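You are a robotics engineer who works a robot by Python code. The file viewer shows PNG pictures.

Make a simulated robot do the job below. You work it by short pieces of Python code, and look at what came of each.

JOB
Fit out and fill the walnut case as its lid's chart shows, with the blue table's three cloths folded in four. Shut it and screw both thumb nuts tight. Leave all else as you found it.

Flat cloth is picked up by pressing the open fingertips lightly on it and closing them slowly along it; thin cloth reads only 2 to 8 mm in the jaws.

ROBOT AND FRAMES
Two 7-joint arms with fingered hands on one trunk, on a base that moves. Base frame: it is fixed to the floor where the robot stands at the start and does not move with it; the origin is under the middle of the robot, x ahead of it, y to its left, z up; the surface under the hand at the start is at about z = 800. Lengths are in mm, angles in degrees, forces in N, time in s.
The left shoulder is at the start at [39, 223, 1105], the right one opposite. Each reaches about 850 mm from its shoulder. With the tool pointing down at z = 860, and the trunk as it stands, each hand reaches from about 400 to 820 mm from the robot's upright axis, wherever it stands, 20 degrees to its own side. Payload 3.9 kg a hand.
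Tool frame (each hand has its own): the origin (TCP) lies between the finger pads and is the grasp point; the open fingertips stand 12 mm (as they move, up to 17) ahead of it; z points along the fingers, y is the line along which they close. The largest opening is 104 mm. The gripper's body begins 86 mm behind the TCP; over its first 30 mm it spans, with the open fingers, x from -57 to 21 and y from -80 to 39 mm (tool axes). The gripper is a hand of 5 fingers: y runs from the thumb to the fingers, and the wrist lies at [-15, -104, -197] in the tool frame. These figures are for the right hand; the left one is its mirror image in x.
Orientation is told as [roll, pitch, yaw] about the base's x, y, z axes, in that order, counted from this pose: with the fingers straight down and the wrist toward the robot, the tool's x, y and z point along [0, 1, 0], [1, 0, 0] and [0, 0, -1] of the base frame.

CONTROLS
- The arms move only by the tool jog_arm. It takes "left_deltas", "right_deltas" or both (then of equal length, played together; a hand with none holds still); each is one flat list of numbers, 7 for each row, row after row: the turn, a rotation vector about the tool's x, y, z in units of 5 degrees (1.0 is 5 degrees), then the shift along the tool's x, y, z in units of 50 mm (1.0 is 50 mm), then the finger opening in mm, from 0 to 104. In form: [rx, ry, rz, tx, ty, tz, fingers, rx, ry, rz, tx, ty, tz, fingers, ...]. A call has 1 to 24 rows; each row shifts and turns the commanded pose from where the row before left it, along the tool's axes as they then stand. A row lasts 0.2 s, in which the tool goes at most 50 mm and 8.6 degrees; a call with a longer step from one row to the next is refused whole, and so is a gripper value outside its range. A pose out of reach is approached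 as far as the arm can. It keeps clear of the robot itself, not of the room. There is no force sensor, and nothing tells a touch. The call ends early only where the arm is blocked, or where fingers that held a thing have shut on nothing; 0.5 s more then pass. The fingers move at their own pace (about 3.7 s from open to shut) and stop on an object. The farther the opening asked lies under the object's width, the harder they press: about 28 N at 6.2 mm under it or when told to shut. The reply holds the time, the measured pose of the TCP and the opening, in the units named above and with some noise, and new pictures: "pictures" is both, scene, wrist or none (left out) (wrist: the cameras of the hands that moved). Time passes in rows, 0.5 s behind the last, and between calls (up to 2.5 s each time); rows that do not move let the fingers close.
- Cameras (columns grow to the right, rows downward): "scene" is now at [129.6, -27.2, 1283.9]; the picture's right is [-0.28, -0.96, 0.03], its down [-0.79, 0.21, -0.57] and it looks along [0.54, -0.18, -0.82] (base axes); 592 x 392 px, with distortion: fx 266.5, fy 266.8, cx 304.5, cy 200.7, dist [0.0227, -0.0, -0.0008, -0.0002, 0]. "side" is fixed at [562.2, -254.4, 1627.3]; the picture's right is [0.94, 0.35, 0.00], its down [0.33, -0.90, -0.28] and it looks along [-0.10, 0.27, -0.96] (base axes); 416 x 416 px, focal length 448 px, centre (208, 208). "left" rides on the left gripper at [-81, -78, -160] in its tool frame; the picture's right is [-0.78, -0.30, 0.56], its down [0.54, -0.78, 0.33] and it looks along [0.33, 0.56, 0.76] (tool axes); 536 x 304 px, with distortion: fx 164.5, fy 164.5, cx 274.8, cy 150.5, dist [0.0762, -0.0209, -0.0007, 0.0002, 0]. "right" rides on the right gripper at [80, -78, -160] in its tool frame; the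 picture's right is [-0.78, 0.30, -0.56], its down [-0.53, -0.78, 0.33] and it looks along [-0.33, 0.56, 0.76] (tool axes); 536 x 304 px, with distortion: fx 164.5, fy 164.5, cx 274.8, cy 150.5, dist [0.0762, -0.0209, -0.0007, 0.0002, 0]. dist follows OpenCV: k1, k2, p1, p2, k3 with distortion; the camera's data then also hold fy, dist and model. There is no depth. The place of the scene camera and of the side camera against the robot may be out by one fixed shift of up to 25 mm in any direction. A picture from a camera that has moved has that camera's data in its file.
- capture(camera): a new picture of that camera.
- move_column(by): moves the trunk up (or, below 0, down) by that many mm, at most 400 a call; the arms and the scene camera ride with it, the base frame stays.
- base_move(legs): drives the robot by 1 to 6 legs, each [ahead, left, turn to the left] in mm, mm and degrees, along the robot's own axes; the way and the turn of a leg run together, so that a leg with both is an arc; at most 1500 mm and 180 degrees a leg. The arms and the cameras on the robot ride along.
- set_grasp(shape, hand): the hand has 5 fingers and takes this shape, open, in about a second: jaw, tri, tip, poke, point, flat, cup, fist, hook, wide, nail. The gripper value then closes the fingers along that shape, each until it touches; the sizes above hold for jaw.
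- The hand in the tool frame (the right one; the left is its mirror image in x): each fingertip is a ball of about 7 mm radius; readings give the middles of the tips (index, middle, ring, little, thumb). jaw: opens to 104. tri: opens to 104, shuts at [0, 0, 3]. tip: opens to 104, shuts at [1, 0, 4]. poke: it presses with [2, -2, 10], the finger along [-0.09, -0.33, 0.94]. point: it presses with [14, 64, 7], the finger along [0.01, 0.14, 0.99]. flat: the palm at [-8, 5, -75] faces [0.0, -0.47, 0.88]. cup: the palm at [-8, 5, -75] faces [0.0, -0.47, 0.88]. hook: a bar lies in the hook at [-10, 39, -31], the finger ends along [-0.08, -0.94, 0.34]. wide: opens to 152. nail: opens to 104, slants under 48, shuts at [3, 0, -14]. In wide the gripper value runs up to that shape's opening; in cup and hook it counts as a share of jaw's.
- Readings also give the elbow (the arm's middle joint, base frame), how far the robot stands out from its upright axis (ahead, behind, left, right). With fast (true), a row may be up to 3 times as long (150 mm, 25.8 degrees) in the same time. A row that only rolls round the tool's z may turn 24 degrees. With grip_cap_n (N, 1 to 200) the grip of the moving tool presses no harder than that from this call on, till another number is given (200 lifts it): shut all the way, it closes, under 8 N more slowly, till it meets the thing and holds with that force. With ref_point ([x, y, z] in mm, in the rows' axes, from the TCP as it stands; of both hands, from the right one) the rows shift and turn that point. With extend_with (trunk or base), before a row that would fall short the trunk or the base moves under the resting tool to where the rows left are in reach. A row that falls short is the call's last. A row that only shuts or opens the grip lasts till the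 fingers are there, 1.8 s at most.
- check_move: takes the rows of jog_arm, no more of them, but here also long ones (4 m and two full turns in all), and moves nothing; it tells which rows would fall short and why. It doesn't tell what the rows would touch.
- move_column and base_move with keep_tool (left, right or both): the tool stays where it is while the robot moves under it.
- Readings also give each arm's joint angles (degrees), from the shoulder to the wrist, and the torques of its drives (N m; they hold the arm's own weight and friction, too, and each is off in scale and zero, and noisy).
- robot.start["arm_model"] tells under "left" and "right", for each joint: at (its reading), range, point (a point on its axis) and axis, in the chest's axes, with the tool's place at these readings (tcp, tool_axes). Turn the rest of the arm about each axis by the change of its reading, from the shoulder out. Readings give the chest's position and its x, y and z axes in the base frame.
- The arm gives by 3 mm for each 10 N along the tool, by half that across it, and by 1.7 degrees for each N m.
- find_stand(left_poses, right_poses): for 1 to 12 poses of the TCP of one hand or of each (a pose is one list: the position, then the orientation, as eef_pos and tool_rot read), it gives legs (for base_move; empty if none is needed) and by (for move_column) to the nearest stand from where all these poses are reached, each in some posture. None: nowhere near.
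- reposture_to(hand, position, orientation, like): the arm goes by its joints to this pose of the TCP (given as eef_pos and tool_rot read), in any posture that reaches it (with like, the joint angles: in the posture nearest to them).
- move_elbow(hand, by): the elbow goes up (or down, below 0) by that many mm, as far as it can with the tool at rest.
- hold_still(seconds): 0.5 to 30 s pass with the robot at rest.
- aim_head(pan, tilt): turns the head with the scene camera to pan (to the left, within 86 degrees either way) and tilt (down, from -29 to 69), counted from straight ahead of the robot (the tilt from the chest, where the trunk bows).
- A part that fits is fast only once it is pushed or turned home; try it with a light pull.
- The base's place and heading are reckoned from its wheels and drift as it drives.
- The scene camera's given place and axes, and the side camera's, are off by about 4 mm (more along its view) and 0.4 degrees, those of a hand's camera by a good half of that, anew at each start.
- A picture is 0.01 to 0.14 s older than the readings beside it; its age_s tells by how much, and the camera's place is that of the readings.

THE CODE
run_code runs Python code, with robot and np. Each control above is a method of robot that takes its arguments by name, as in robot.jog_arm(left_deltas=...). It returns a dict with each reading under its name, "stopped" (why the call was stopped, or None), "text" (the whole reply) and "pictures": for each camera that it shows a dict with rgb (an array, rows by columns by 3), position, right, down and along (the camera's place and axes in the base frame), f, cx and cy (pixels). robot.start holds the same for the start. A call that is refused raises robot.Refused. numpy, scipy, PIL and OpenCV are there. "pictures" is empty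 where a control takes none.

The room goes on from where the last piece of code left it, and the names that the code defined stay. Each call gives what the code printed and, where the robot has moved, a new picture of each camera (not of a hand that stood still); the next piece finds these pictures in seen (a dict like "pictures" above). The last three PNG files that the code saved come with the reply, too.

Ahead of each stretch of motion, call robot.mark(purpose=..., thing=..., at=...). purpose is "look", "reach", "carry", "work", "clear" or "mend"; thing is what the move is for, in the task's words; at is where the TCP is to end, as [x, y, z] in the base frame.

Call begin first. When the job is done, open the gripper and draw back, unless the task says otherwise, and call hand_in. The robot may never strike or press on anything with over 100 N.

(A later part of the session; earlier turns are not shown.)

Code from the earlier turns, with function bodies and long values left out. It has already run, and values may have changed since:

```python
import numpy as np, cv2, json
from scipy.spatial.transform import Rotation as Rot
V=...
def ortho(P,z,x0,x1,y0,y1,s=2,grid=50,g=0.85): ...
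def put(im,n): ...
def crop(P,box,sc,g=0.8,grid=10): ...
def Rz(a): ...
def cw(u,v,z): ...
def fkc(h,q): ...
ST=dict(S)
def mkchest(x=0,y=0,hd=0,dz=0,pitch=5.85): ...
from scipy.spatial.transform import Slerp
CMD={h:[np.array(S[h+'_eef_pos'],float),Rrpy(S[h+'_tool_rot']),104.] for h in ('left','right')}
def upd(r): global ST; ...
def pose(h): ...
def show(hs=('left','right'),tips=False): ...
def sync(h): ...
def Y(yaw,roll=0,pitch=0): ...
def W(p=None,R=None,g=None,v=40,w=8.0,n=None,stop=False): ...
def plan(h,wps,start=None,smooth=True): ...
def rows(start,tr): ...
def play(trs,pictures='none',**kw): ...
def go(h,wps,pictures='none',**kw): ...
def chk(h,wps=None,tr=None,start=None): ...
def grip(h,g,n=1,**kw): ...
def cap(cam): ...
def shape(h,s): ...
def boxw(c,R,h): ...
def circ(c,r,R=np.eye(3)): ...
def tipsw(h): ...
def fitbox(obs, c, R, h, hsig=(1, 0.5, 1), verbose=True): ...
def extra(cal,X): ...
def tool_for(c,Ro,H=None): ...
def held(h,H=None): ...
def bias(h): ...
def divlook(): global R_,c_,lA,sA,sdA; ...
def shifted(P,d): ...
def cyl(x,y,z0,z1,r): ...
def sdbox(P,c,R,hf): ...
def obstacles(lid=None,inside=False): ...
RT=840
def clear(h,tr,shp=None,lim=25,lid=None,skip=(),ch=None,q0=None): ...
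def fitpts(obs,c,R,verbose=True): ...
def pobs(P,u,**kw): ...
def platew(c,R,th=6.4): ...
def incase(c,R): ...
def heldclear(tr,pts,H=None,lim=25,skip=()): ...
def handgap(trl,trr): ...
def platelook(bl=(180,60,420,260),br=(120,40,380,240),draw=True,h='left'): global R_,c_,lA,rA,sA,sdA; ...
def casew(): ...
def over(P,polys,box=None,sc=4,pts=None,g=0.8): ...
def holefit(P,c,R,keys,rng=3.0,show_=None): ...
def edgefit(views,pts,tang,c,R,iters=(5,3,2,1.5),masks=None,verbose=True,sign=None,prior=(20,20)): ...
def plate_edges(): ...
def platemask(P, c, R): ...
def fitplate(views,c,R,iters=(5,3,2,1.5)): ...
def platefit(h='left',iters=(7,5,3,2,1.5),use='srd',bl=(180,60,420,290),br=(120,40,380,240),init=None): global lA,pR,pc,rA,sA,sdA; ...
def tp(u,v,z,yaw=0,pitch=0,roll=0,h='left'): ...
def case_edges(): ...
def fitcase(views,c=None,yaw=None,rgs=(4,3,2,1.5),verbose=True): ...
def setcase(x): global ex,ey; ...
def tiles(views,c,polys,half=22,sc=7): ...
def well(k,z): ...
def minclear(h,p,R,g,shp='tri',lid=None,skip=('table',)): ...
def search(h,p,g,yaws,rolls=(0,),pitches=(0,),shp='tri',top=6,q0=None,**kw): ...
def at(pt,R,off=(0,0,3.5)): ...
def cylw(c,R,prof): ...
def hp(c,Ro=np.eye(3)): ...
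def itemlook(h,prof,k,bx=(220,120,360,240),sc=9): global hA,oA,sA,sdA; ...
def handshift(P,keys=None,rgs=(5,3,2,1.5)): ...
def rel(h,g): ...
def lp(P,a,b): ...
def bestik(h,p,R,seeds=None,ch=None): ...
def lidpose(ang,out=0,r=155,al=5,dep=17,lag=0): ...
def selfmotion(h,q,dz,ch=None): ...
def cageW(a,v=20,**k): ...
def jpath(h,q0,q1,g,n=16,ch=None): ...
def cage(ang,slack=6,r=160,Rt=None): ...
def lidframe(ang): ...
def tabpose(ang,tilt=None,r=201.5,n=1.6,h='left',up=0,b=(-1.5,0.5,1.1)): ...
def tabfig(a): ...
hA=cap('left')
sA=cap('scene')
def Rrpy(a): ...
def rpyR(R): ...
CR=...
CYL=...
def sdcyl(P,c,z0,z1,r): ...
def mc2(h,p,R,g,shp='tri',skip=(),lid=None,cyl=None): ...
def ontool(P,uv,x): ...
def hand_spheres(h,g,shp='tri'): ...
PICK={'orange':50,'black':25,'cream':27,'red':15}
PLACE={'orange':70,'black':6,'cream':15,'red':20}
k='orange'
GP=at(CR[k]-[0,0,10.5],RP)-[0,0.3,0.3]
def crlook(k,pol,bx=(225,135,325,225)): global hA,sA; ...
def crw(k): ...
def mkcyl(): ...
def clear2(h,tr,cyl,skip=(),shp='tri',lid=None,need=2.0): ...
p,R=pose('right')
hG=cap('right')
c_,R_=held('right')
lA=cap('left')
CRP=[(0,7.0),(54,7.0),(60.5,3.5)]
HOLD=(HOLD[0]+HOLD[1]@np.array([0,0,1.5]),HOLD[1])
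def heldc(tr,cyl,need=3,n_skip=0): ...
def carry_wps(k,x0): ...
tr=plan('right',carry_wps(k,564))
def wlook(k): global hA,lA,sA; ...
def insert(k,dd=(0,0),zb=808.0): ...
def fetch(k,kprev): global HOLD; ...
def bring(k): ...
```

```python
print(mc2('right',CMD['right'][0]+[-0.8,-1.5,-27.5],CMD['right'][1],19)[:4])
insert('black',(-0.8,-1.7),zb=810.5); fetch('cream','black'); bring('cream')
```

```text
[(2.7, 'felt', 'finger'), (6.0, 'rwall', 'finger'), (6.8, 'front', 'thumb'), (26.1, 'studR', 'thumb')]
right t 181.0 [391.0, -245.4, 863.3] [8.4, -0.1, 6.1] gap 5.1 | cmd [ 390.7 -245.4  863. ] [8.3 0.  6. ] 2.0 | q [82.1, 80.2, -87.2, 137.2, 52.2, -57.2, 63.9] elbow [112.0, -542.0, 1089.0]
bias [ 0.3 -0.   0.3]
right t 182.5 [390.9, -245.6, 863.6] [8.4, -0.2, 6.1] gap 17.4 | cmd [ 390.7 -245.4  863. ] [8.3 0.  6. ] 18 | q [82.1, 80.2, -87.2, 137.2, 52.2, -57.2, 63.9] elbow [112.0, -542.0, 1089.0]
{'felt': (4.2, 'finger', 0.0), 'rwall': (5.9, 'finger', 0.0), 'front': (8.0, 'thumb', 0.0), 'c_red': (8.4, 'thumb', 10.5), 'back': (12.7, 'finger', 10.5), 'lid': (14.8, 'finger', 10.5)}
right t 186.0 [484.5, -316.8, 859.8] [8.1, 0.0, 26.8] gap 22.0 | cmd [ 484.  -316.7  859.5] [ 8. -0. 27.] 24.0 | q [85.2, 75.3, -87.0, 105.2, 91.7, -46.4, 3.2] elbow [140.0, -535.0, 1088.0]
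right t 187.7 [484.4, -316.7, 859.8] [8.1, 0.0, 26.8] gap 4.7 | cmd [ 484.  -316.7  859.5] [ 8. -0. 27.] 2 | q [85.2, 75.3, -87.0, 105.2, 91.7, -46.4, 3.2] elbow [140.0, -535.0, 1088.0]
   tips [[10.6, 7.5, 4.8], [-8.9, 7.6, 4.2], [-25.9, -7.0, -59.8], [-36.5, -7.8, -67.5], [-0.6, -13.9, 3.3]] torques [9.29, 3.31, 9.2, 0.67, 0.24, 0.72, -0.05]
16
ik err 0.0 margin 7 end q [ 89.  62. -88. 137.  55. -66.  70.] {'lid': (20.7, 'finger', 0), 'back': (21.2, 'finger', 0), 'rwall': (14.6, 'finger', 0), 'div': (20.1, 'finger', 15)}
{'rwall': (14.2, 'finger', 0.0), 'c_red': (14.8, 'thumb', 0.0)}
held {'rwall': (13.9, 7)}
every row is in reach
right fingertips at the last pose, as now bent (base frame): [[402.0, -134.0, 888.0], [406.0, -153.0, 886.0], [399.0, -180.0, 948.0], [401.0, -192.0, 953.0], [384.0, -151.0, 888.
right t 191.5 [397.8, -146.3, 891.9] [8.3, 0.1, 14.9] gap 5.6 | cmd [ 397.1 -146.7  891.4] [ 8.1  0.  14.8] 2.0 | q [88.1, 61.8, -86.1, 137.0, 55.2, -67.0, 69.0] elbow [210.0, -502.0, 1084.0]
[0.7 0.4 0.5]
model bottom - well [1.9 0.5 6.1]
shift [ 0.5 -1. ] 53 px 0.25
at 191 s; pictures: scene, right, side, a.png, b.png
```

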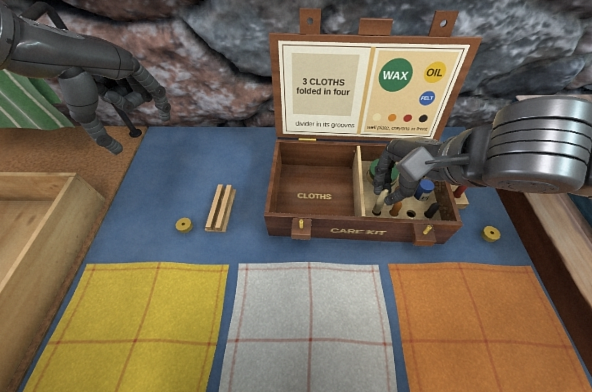

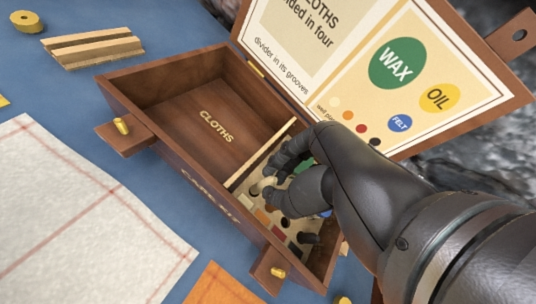

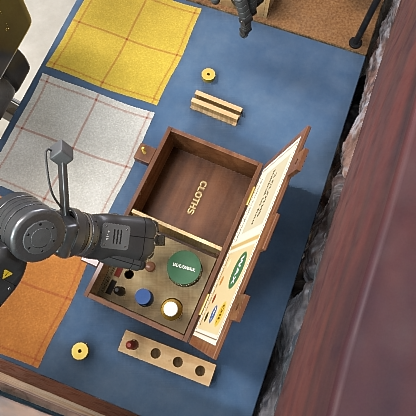

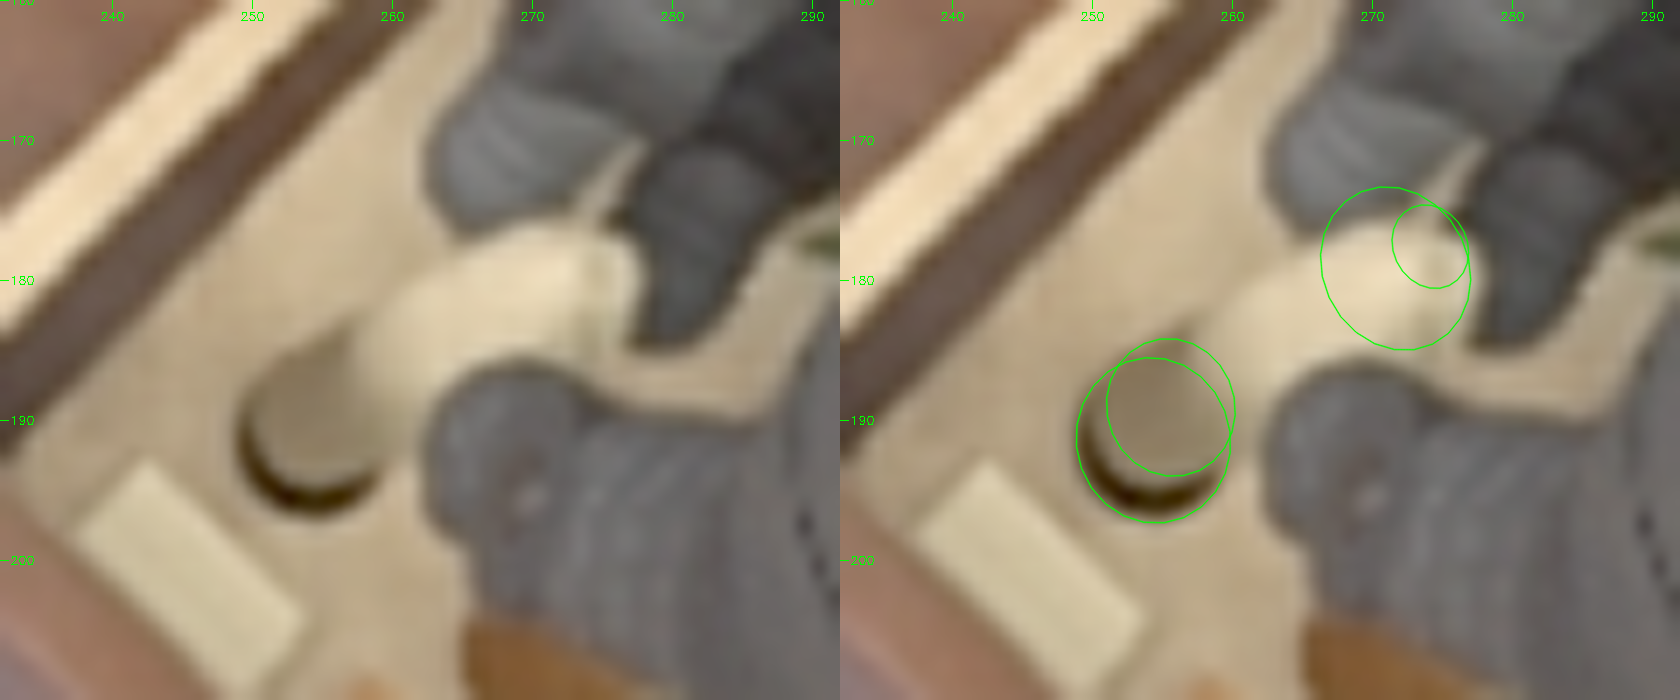

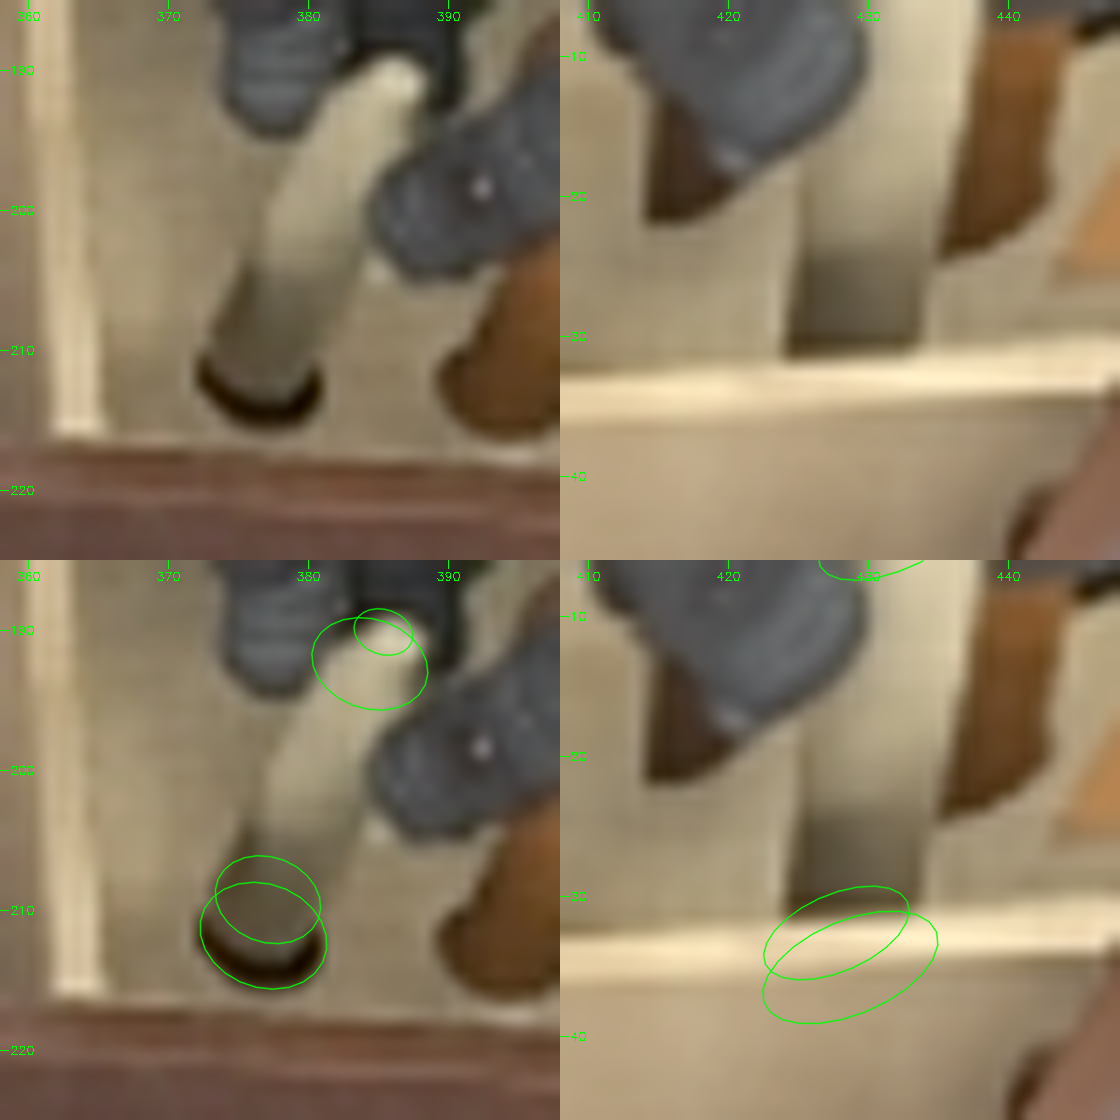

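```python
def insert(k,dd=(0,0),zb=808.0,dd2=None):
    pA=CMD['right'][0].copy(); d=np.array([*dd,0.]); d2=np.array([*(dd2 or dd),0.]); dz=zb-held('right')[0][2]
    go('right',[W(pA+d+[0,0,-3],v=5),W(pA+d*.8+d2*.2+[0,0,-14],v=7),W(pA+d2+[0,0,dz],v=9)]); show('right'); b=bias('right')[0]; print('bias',b)
    assert b[2]<2.0
insert('cream',(0.3,-1.3),zb=808.5,dd2=(1.0,-0.4)); fetch('red','cream'); bring('red')
```

```text
right t 193.1 [398.9, -146.9, 861.9] [8.3, 0.0, 14.9] gap 5.6 | cmd [ 398.1 -147.1  861.6] [ 8.1  0.  14.8] 2.0 | q [84.7, 61.6, -89.5, 135.9, 48.9, -63.9, 70.5] elbow [209.0, -502.0, 1073.0]
bias [0.8 0.2 0.3]
right t 194.7 [398.5, -146.5, 862.2] [8.3, 0.0, 14.9] gap 18.7 | cmd [ 398.1 -147.1  861.6] [ 8.1  0.  14.8] 18 | q [84.7, 61.6, -89.5, 136.0, 48.9, -64.0, 70.5] elbow [209.0, -502.0, 1073.0]
{'div': (9.4, 'finger', 0.0), 'front': (10.5, 'thumb', 0.0)}
right t 197.9 [443.8, -316.5, 859.5] [8.0, 0.1, 15.0] gap 23.6 | cmd [ 443.9 -316.8  859.5] [ 8.  0. 15.] 24.0 | q [82.1, 82.5, -85.4, 118.5, 75.0, -46.3, 28.1] elbow [100.0, -545.0, 1093.0]
right t 199.4 [443.9, -316.7, 860.0] [7.9, 0.1, 14.9] gap 5.3 | cmd [ 443.9 -316.8  859.5] [ 8.  0. 15.] 2 | q [82.2, 82.5, -85.4, 118.5, 74.9, -46.3, 28.2] elbow [100.0, -545.0, 1093.0]
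   tips [[9.0, 12.7, 4.1], [-8.4, 6.0, 4.3], [-25.6, -6.9, -61.2], [-35.9, -8.1, -65.4], [0.2, -10.8, 3.2]] torques [7.14, 4.15, 8.5, 0.91, 0.06, 0.66, -0.03]
13
ik err 0.0 margin 9 end q [ 85.  76. -83. 135.  65. -57.  48.] {'rwall': (20.5, 'finger', 0), 'studR': (24.6, 'thumb', 12)}
{}
held {'rwall': (9.8, 6)}
every row is in reach
right fingertips at the last pose, as now bent (base frame): [[401.0, -198.0, 889.0], [403.0, -216.0, 886.0], [398.0, -244.0, 948.0], [401.0, -256.0, 952.0], [383.0, -214.0, 889.
right t 202.6 [393.7, -211.2, 891.6] [7.7, -0.1, 20.0] gap 6.9 | cmd [ 393.2 -211.1  891.6] [ 7.9  0.1 19.9] 2.0 | q [88.5, 75.9, -86.5, 135.3, 65.2, -56.6, 48.6] elbow [138.0, -536.0, 1094.0]
[ 0.5 -0.1 -0. ]
model bottom - well [ 2.  -0.3  5.6]
shift [ 1.  -0.3] 59 px 0.20
at 203 s; pictures: scene, right, side, a.png, b.png
```

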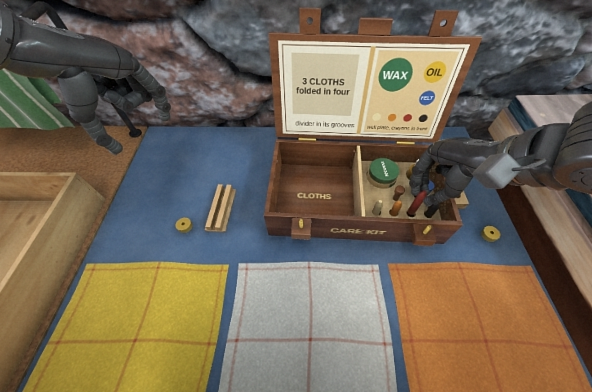

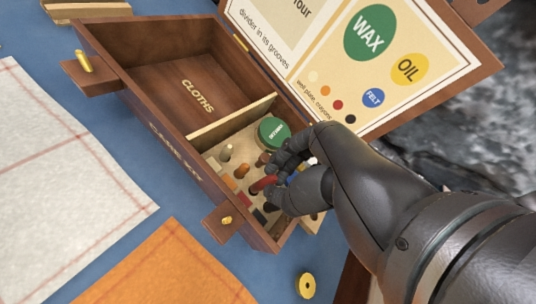

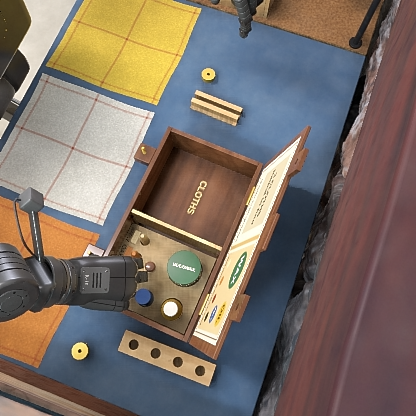

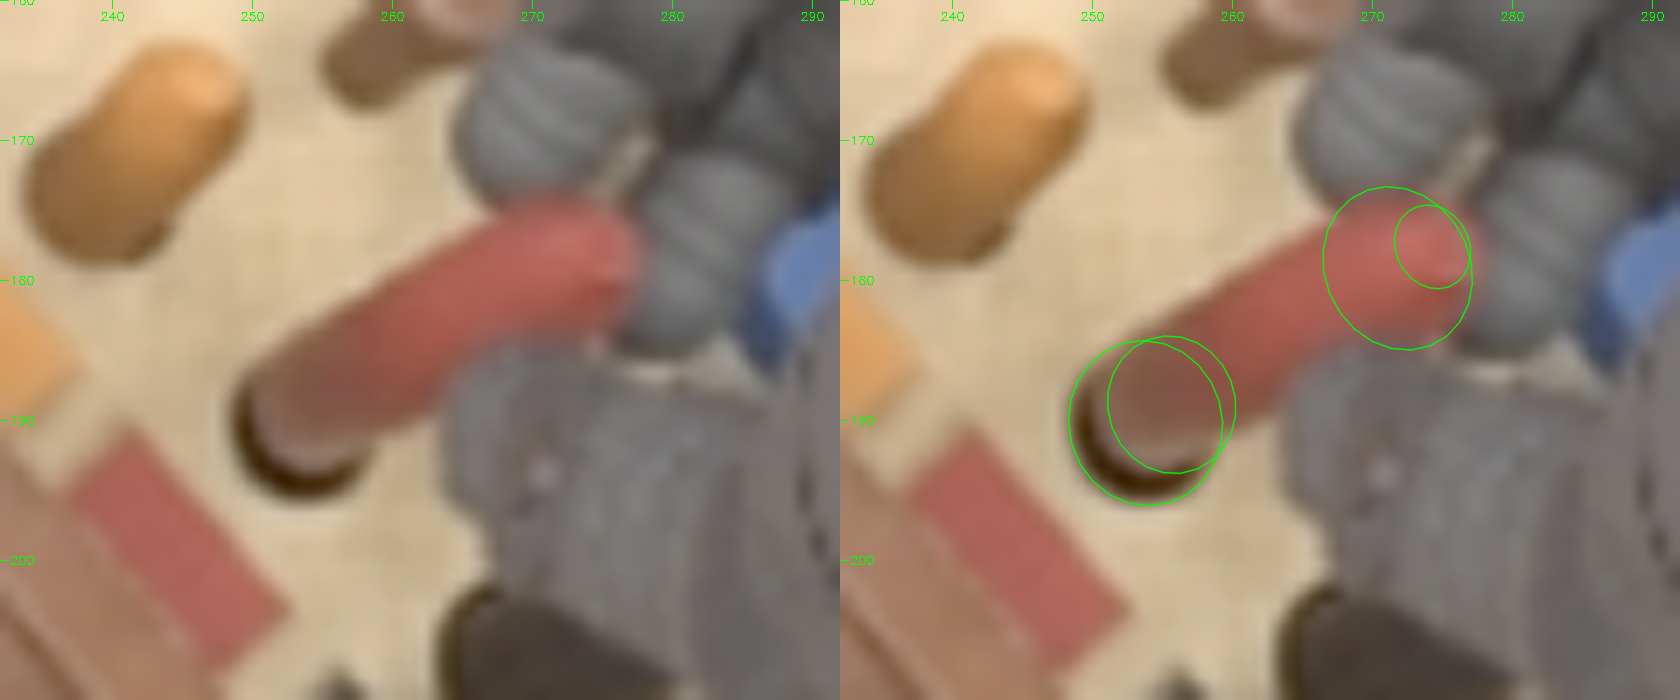

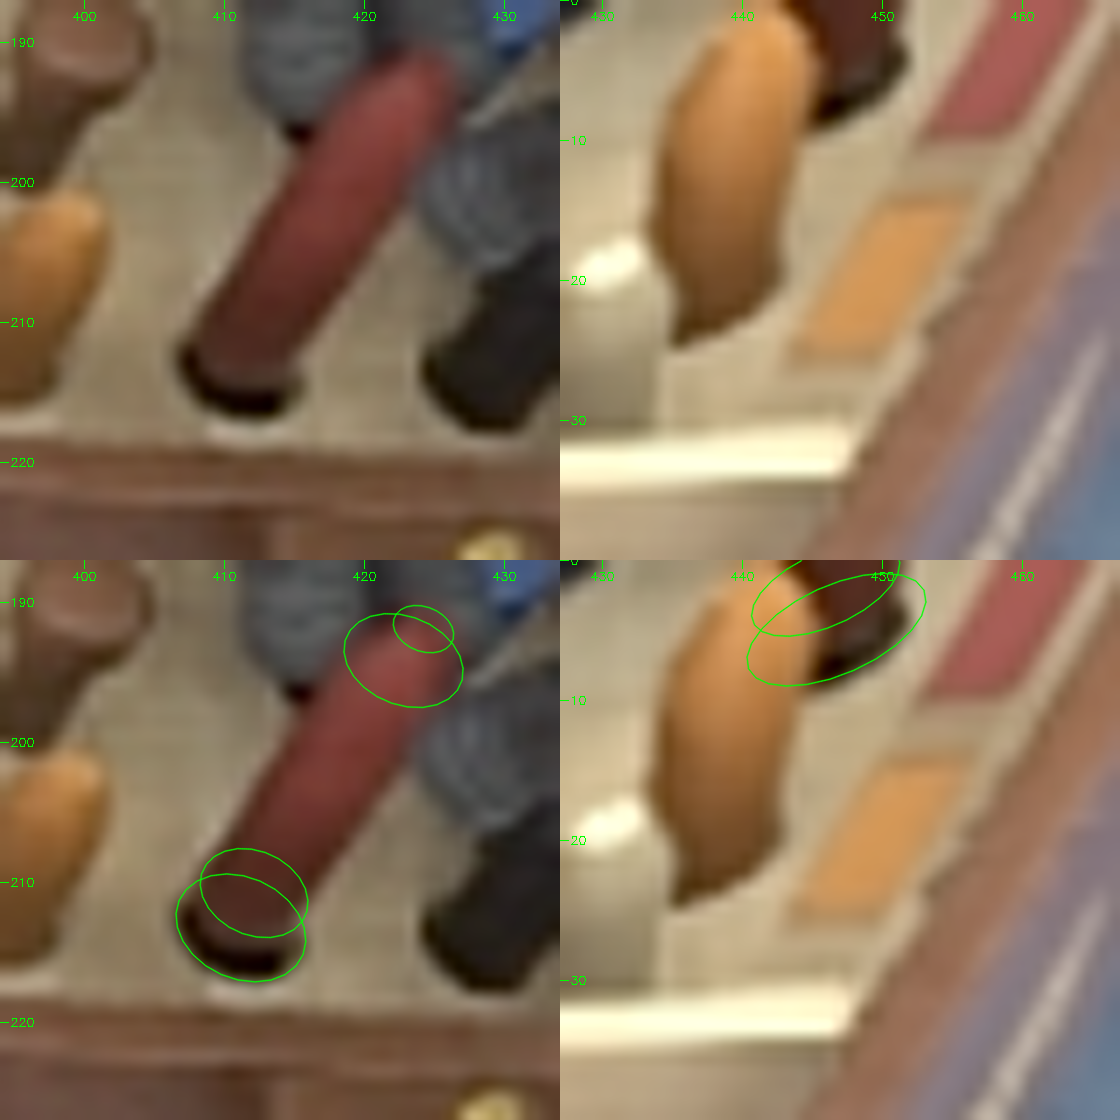

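```python
print(mc2('right',CMD['right'][0]+[0.3,0.2,-29],CMD['right'][1],19)[:4])
insert('red',(0,-0.7),zb=808.5,dd2=(0.3,0.2))
pA=CMD['right'][0].copy(); RPK=np.array([420,-250,985.])
robot.mark(purpose='clear',thing='red crayon',at=[float(x) for x in RPK])
play({'right':rel('right',18)})
tr=plan('right',[W(pA+[0,0,40],v=16),W(RPK,Y(25),50,v=35)]); clear2('right',tr,CYL); play({'right':tr}); show()
CYL['w_red']=(well('red',0),806,865,7)
sA=cap('scene'); sdA=cap('side'); lA=cap('left'); hA=cap('right'); V['s12']=sA;V['sd12']=sdA;V['l12']=lA;V['r12']=hA
pol=sum([cylw(well(j,806.3),np.eye(3),[(26,7),(54,7),(60.5,3.5)]) for j in CR],[])+cylw(well('felt',806.3),np.eye(3),[(60,12.9)])+cylw(well('oil',806.3),np.eye(3),[(62,11.3)])
put(tiles([sA,hA,lA],cw(-20,-87,850),pol,55,5),'a.png')
put(ortho(sdA,800,20,360,-430,400,s=2),'b.png'); put(ortho(sA,800,20,360,-430,400,s=2),'c.png')
```

```text
[(3.6, 'knob', 'finger'), (7.8, 'w_orange', 'finger'), (9.3, 'front', 'thumb'), (10.5, 'felt', 'finger')]
right t 204.2 [394.0, -210.9, 862.8] [7.7, -0.1, 20.1] gap 6.3 | cmd [ 393.5 -210.9  862.3] [ 7.9  0.1 19.9] 2.0 | q [84.3, 75.3, -88.4, 134.5, 59.2, -53.3, 50.2] elbow [139.0, -535.0, 1085.0]
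bias [ 0.5 -0.   0.5]
{'knob': (5.6, 'finger', 0.0), 'w_orange': (7.6, 'finger', 0.0), 'front': (10.7, 'thumb', 0.0), 'felt': (11.1, 'finger', 0.0), 'studR': (13.6, 'thumb', 1.0)}
left t 208.3 [418.1, 215.7, 1011.2] [-0.2, 0.1, -34.8] gap 65.3 | cmd [ 420.  215. 1010.] [  0.   0. -35.] 62.0 | q [89.6, 67.9, -61.0, 125.3, 87.5, -76.2, 23.4] elbow [179.0, 520.0, 1101.0]
right t 208.3 [420.0, -250.0, 985.3] [0.0, 0.0, 25.1] gap 49.4 | cmd [ 420. -250.  985.] [ 0.  0. 25.] 50.0 | q [101.9, 75.2, -80.3, 127.8, 82.9, -68.8, 30.3] elbow [140.0, -535.0, 1120.0]
at 208 s; pictures: scene, right, side, a.png, b.png, c.png
```

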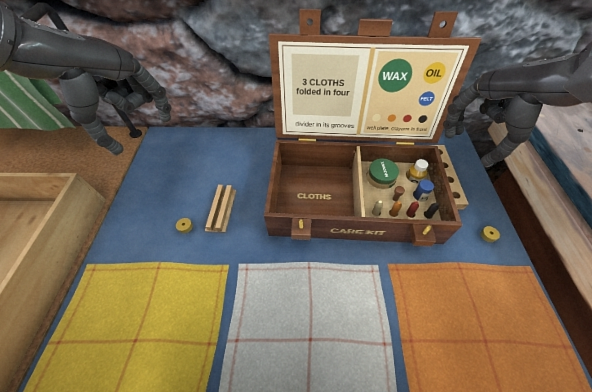

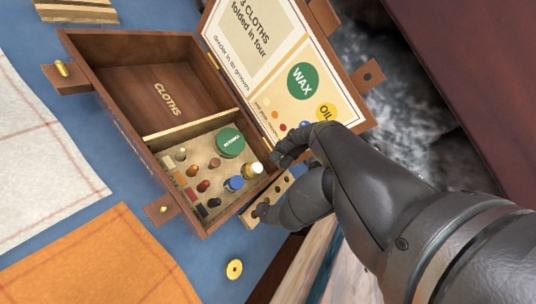

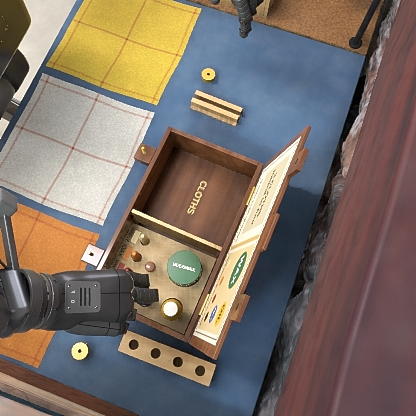

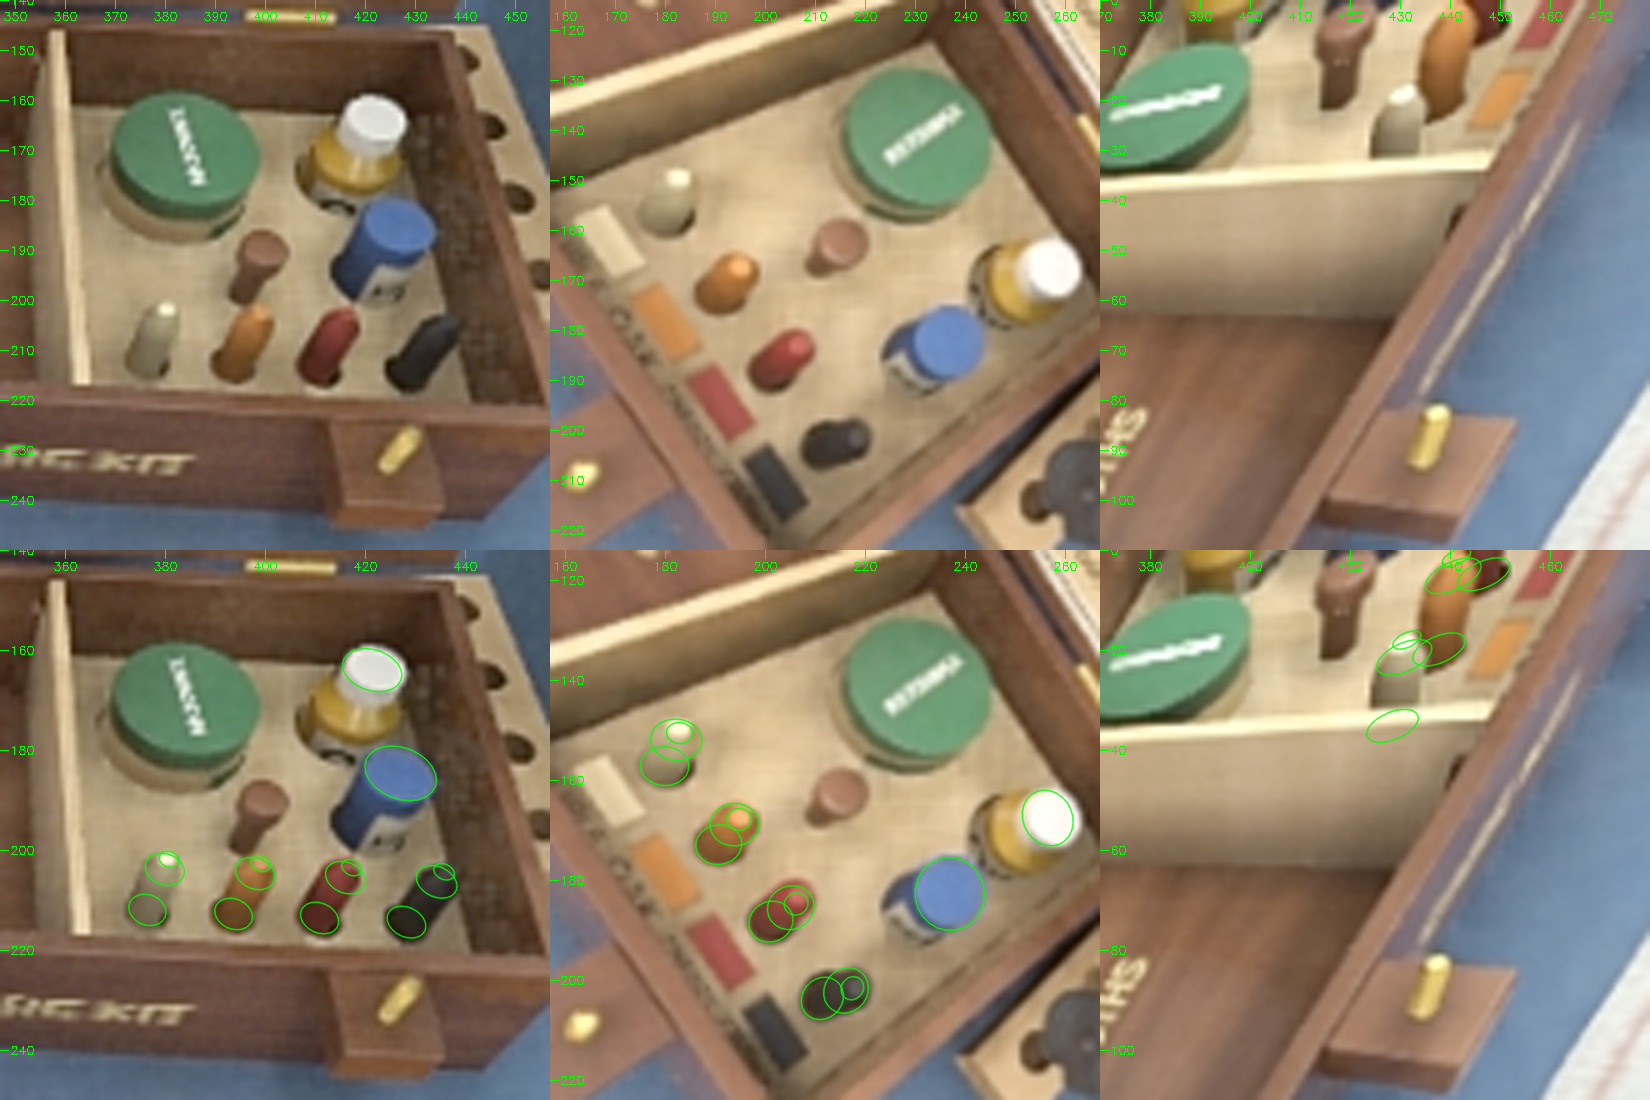

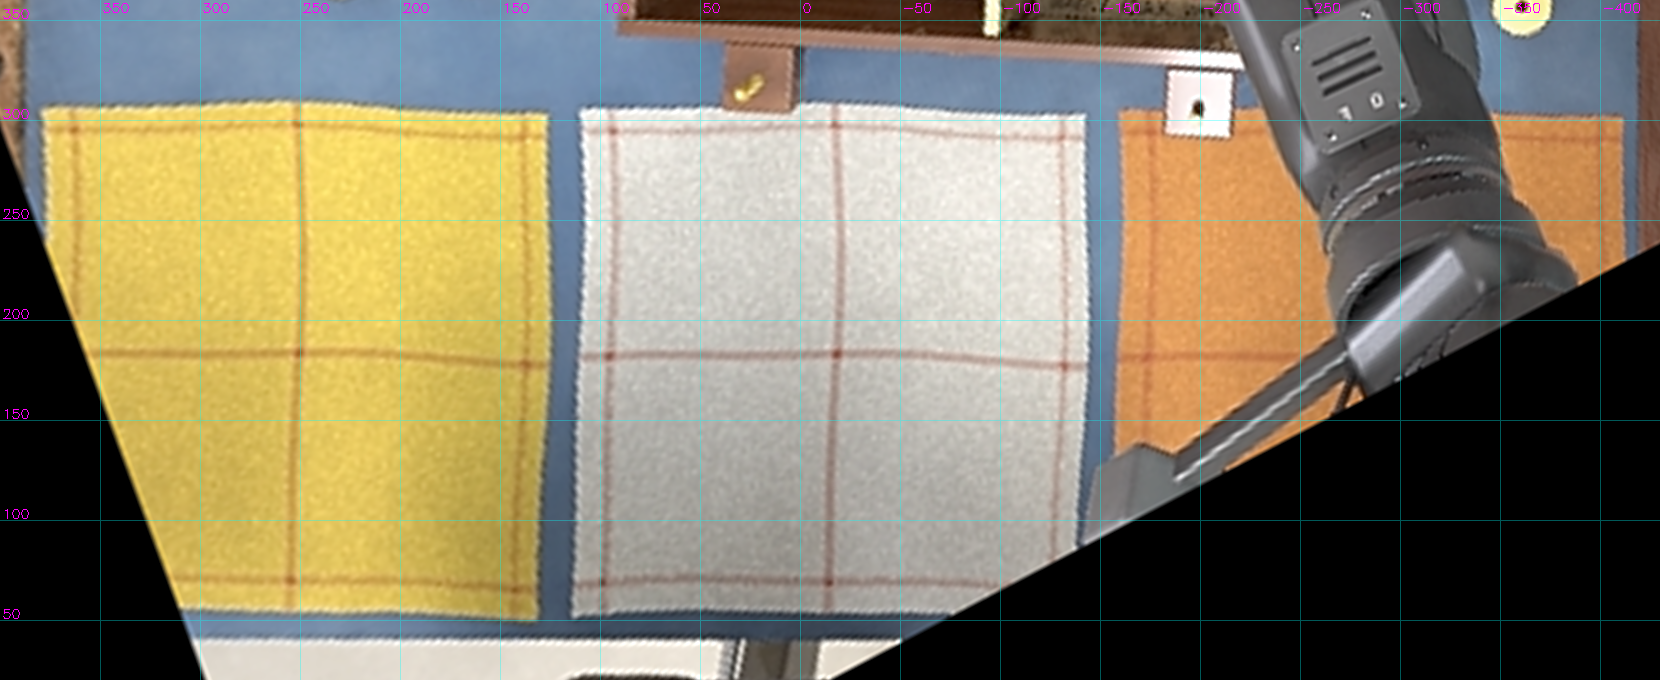

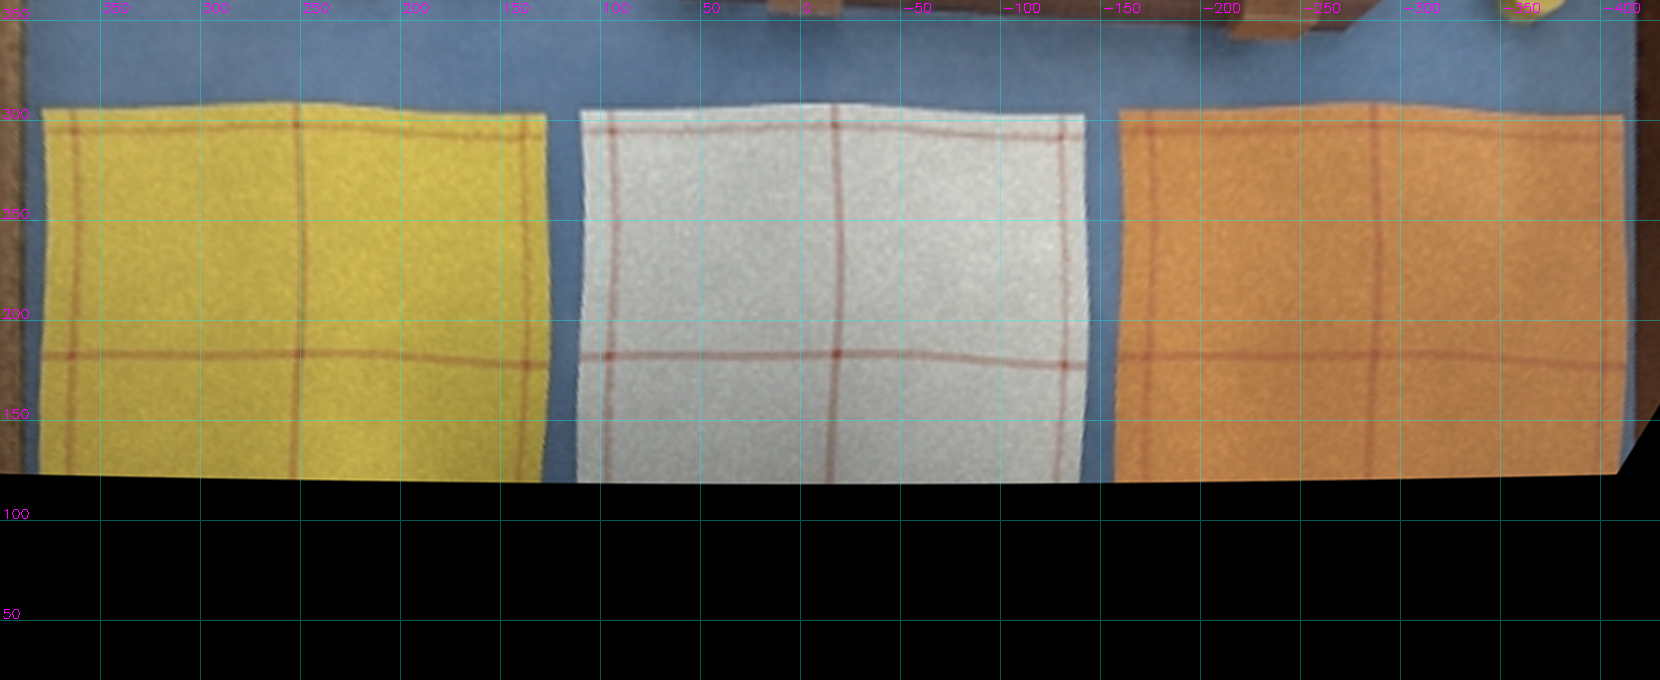

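```python
qL=np.array(ST['left_joint angles']); qR=np.array(ST['right_joint angles'])
def mg(h,p,R,ch):
    q,e,m=bestik(h,np.array(p,float),R,seeds=[qL if h=='left' else qR,np.array([80,30,-85,90,60,-60,60.])],ch=ch); return round(m) if e<1 else -round(e)
for bx_ in (-200,-240,-280,-320):
  for dz in (0,100):
    ch=mkchest(bx_,0,0,dz); o_=[]
    for nm,c in (('yel',252),('grey',-16),('ora',-285)):
        o_.append((nm,[mg('left',[182,c+102,z],Y(0,-8),ch) for z in (808,950)],[mg('right',[182,c-102,z],Y(0,8),ch) for z in (808,950)]))
    print(bx_,dz,o_,'comp L',[mg('left',cw(u,78,z),Y(-3),ch) for u,z in ((50,950),(-37,820))],'R',[mg('right',cw(u,78,z),Y(-3),ch) for u,z in ((50,950),(-37,820))],
      'yaw90',mg('left',[200,252,808],Y(-90),ch),mg('left',[200,-16,808],Y(-90),ch),mg('right',[200,-285,808],Y(90),ch))
print(robot.find_stand(left_poses=[[182,86,808,-8,0,0],[182,354,808,-8,0,0],[182,-183,808,-8,0,-10],[500,-35,950,0,0,-3],[413,-30,820,0,0,-3]],right_poses=[[182,-118,808,8,0,0],[182,150,808,8,0,10],[182,-387,808,8,0,0]])['text'])
```

```text
-200 0 [('yel', [16, 13], [19, 19]), ('grey', [9, 5], [7, 3]), ('ora', [14, 14], [20, 17])] comp L [19, 32] R [30, 40] yaw90 38 38 41
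-200 100 [('yel', [26, 14], [21, 19]), ('grey', [19, 6], [18, 4]), ('ora', [16, 13], [30, 18])] comp L [18, 29] R [30, 37] yaw90 47 47 49
-240 0 [('yel', [23, 20], [21, 21]), ('grey', [16, 13], [14, 11]), ('ora', [15, 15], [27, 24])] comp L [-18, 27] R [19, 36] yaw90 47 47 48
-240 100 [('yel', [32, 20], [22, 21]), ('grey', [26, 14], [24, 12]), ('ora', [16, 15], [36, 25])] comp L [-21, 23] R [18, 32] yaw90 56 48 49
-280 0 [('yel', [30, 27], [22, 22]), ('grey', [24, 21], [22, 19]), ('ora', [16, 16], [34, 31])] comp L [-67, 20] R [-40, 29] yaw90 47 48 44
-280 100 [('yel', [39, 28], [21, 22]), ('grey', [33, 21], [31, 20]), ('ora', [15, 16], [43, 32])] comp L [-74, 11] R [-47, 24] yaw90 52 45 49
-320 0 [('yel', [38, 35], [21, 21]), ('grey', [32, 29], [30, 28]), ('ora', [15, 15], [42, 39])] comp L [-117, -14] R [-92, 19] yaw90 43 44 43
-320 100 [('yel', [47, 36], [20, 21]), ('grey', [41, 30], [39, 28]), ('ora', [13, 15], [51, 40])] comp L [-126, -50] R [-105, -24] yaw90 50 40 47
legs: [[-75.0, -75.0, 0.0]]
by: 100.0
at 208 s; pictures: scene, side
```

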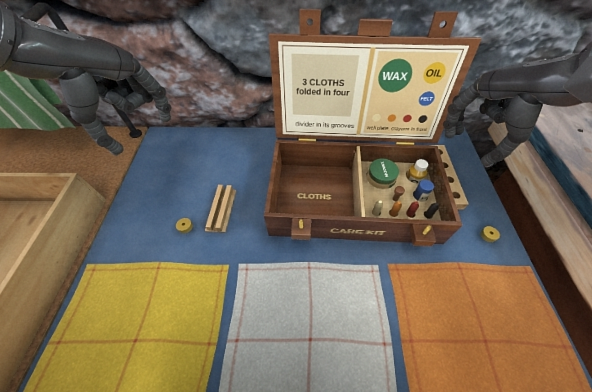

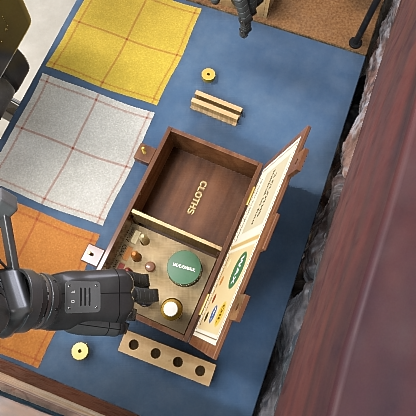

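```python
print(RT)
robot.mark(purpose='reach',thing='grey cloth (back the base up to reach the cloths)',at=[182.,-16.,808.])
r=upd(robot.base_move(legs=[[-255,0,0]])); print(r['text'])
for h in ('left','right'):
    sync(h)
sA=cap('scene'); sdA=cap('side'); lA=cap('left'); hA=cap('right'); V['s13']=sA;V['sd13']=sdA;V['l13']=lA;V['r13']=hA
print(sdA['position'],V['sd12']['position'],sA['position'],V['s12']['position'])
for P in (sA,sdA,lA,hA): fitcase([P])
```

```text
840
t: 210.6
left_eef_pos: [159.3, 213.8, 1011.6]
left_tool_rot: [-0.1, 0.0, -35.0]
left_finger_gap: 65.3
left_shape: tip
left_fingertips: [[0.4, 38.2, 4.0], [9.7, -4.0, -46.7], [24.7, -6.3, -55.2], [36.0, -7.5, -61.1], [-0.3, -38.4, 3.2]]
left_joint angles: [89.6, 67.9, -61.0, 125.3, 87.5, -76.2, 23.4]
left_joint torques: [9.7, 2.0, 5.75, -0.91, -0.3, 0.78, 0.0]
left_elbow: [-79.0, 519.0, 1101.0]
right_eef_pos: [160.0, -251.5, 985.8]
right_tool_rot: [0.1, -0.1, 25.0]
right_finger_gap: 49.5
right_shape: tri
right_fingertips: [[9.0, 32.4, 4.5], [-8.3, 31.4, 4.2], [-25.0, -6.3, -56.0], [-35.5, -7.8, -62.2], [-1.0, -33.9, 3.2]]
right_joint angles: [101.8, 75.2, -80.3, 127.7, 83.0, -68.7, 30.3]
right_joint torques: [7.87, -0.71, 7.92, -1.25, -0.22, 0.72, -0.03]
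right_elbow: [-120.0, -536.0, 1120.0]
trunk travel left (down, up): [-225.0, 166.0]
robot x, y, heading: [-257.2, -3.1, -0.3]
stands out: [490.0, 400.0, 590.0, 600.0]
chest position: [-259.9, -0.8, 1109.4]
chest axes: [[0.995, -0.0028, -0.0997], [0.0028, 1.0, 0.0001], [0.0997, -0.0004, 0.995]]
head pan, tilt: [-0.1, 50.1]
[ 562.1 -254.4 1627.3] [ 562.2 -254.4 1627.3] [-128.1   -1.3 1284. ] [ 131.5   -0.3 1283.8]
case [443.7, -109.54, -3.02] [63] px 0.23
case [444.78, -111.75, -3.31] [86] px 0.25
case [444.42, -109.63, -2.87] [61] px 0.23
case [445.33, -110.25, -2.91] [50] px 0.20
at 211 s; pictures: scene, right, left, side
```

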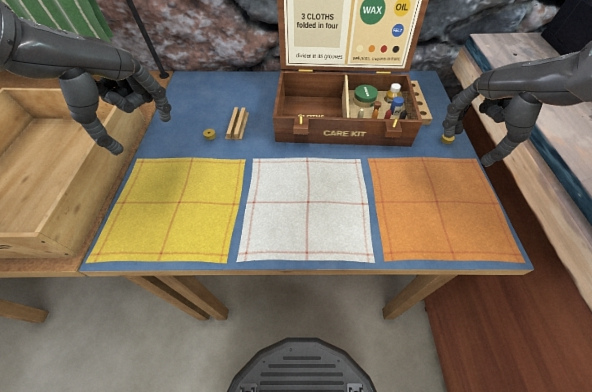

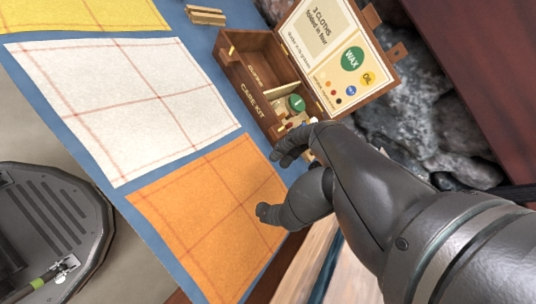

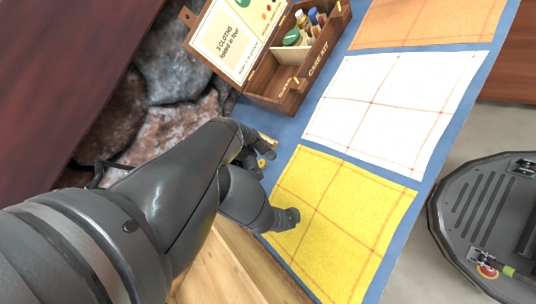

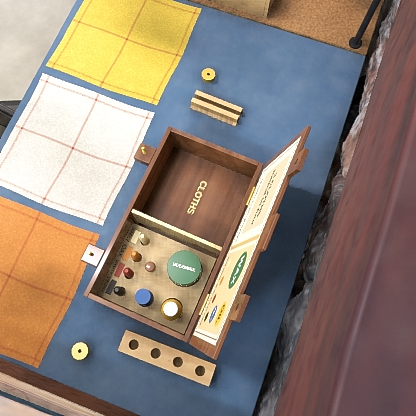

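```python
put(ortho(sA,801,20,360,-430,400,s=2),'a.png')
put(np.hstack([ortho(hA,801,30,330,-170,140,s=3),ortho(lA,801,30,330,-170,140,s=3)]),'b.png')
RLc,RRc=Y(-12),Y(12)
PL=np.array([181.5,88,809.5]); PRr=np.array([178,-120.5,809.5])
trl=plan('left',[W(PL+[0,0,45],RLc,46),W(PL+[0,0,6],v=20)],start=[CMD['left'][0],CMD['left'][1],104.]); trr=plan('right',[W(PRr+[0,0,45],RRc,46,n=10),W(PRr+[0,0,6],v=20)])
print(len(trl),len(trr)); clear('left',trl); clear('right',trr); handgap(trl,trr)
def chk2(trl,trr):
    n=max(len(trl),len(trr)); trl=trl+[trl[-1]]*(n-len(trl)); trr=trr+[trr[-1]]*(n-len(trr))
    idx=np.unique(np.round(np.linspace(0,n-1,min(n,24))).astype(int))
    return robot.check_move(left_deltas=[float(x) for row in rows(CMD['left'],[trl[i] for i in idx]) for x in row],right_deltas=[float(x) for row in rows(CMD['right'],[trr[i] for i in idx]) for x in row])['text']
ex_l=[(PL+[0,0,140],RLc,4),(np.array([130,88,945.]),RLc,4),(np.array([240,88,820.]),Y(-12,0,25),4)]
ex_r=[(PRr+[0,0,140],RRc,4),(np.array([130,-120,945.]),RRc,4),(np.array([240,-120,820.]),Y(12,0,25),4)]
print(chk2(trl+ex_l,trr+ex_r))
```

```text
14 14
ik err 0.0 margin 14 end q [ 73.  41. -83. 124.  36. -80.  72.] {'table': (4.8, 'finger', 13)}
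ik err 0.0 margin 13 end q [ 82.  47. -94. 126.  38. -72.  76.] {'table': (4.8, 'finger', 13)}
hands (28, 'cam', 'cam', 11)
every row is in reach
left fingertips at the last pose, as now bent (base frame): [[272.0, 81.0, 800.0], [258.0, 94.0, 864.0], [262.0, 109.0, 872.0], [266.0, 120.0, 878.0], [205.0, 96.0, 833.0]]
right fingertips at the last pose, as now bent (base frame): [[266.0, -106.0, 802.0], [269.0, -123.0, 802.0], [263.0, -141.0, 873.0], [267.0, -151.0, 879.0], [210.0, -127.0, 831.0]]
at 211 s; pictures: scene, side, a.png, b.png
```

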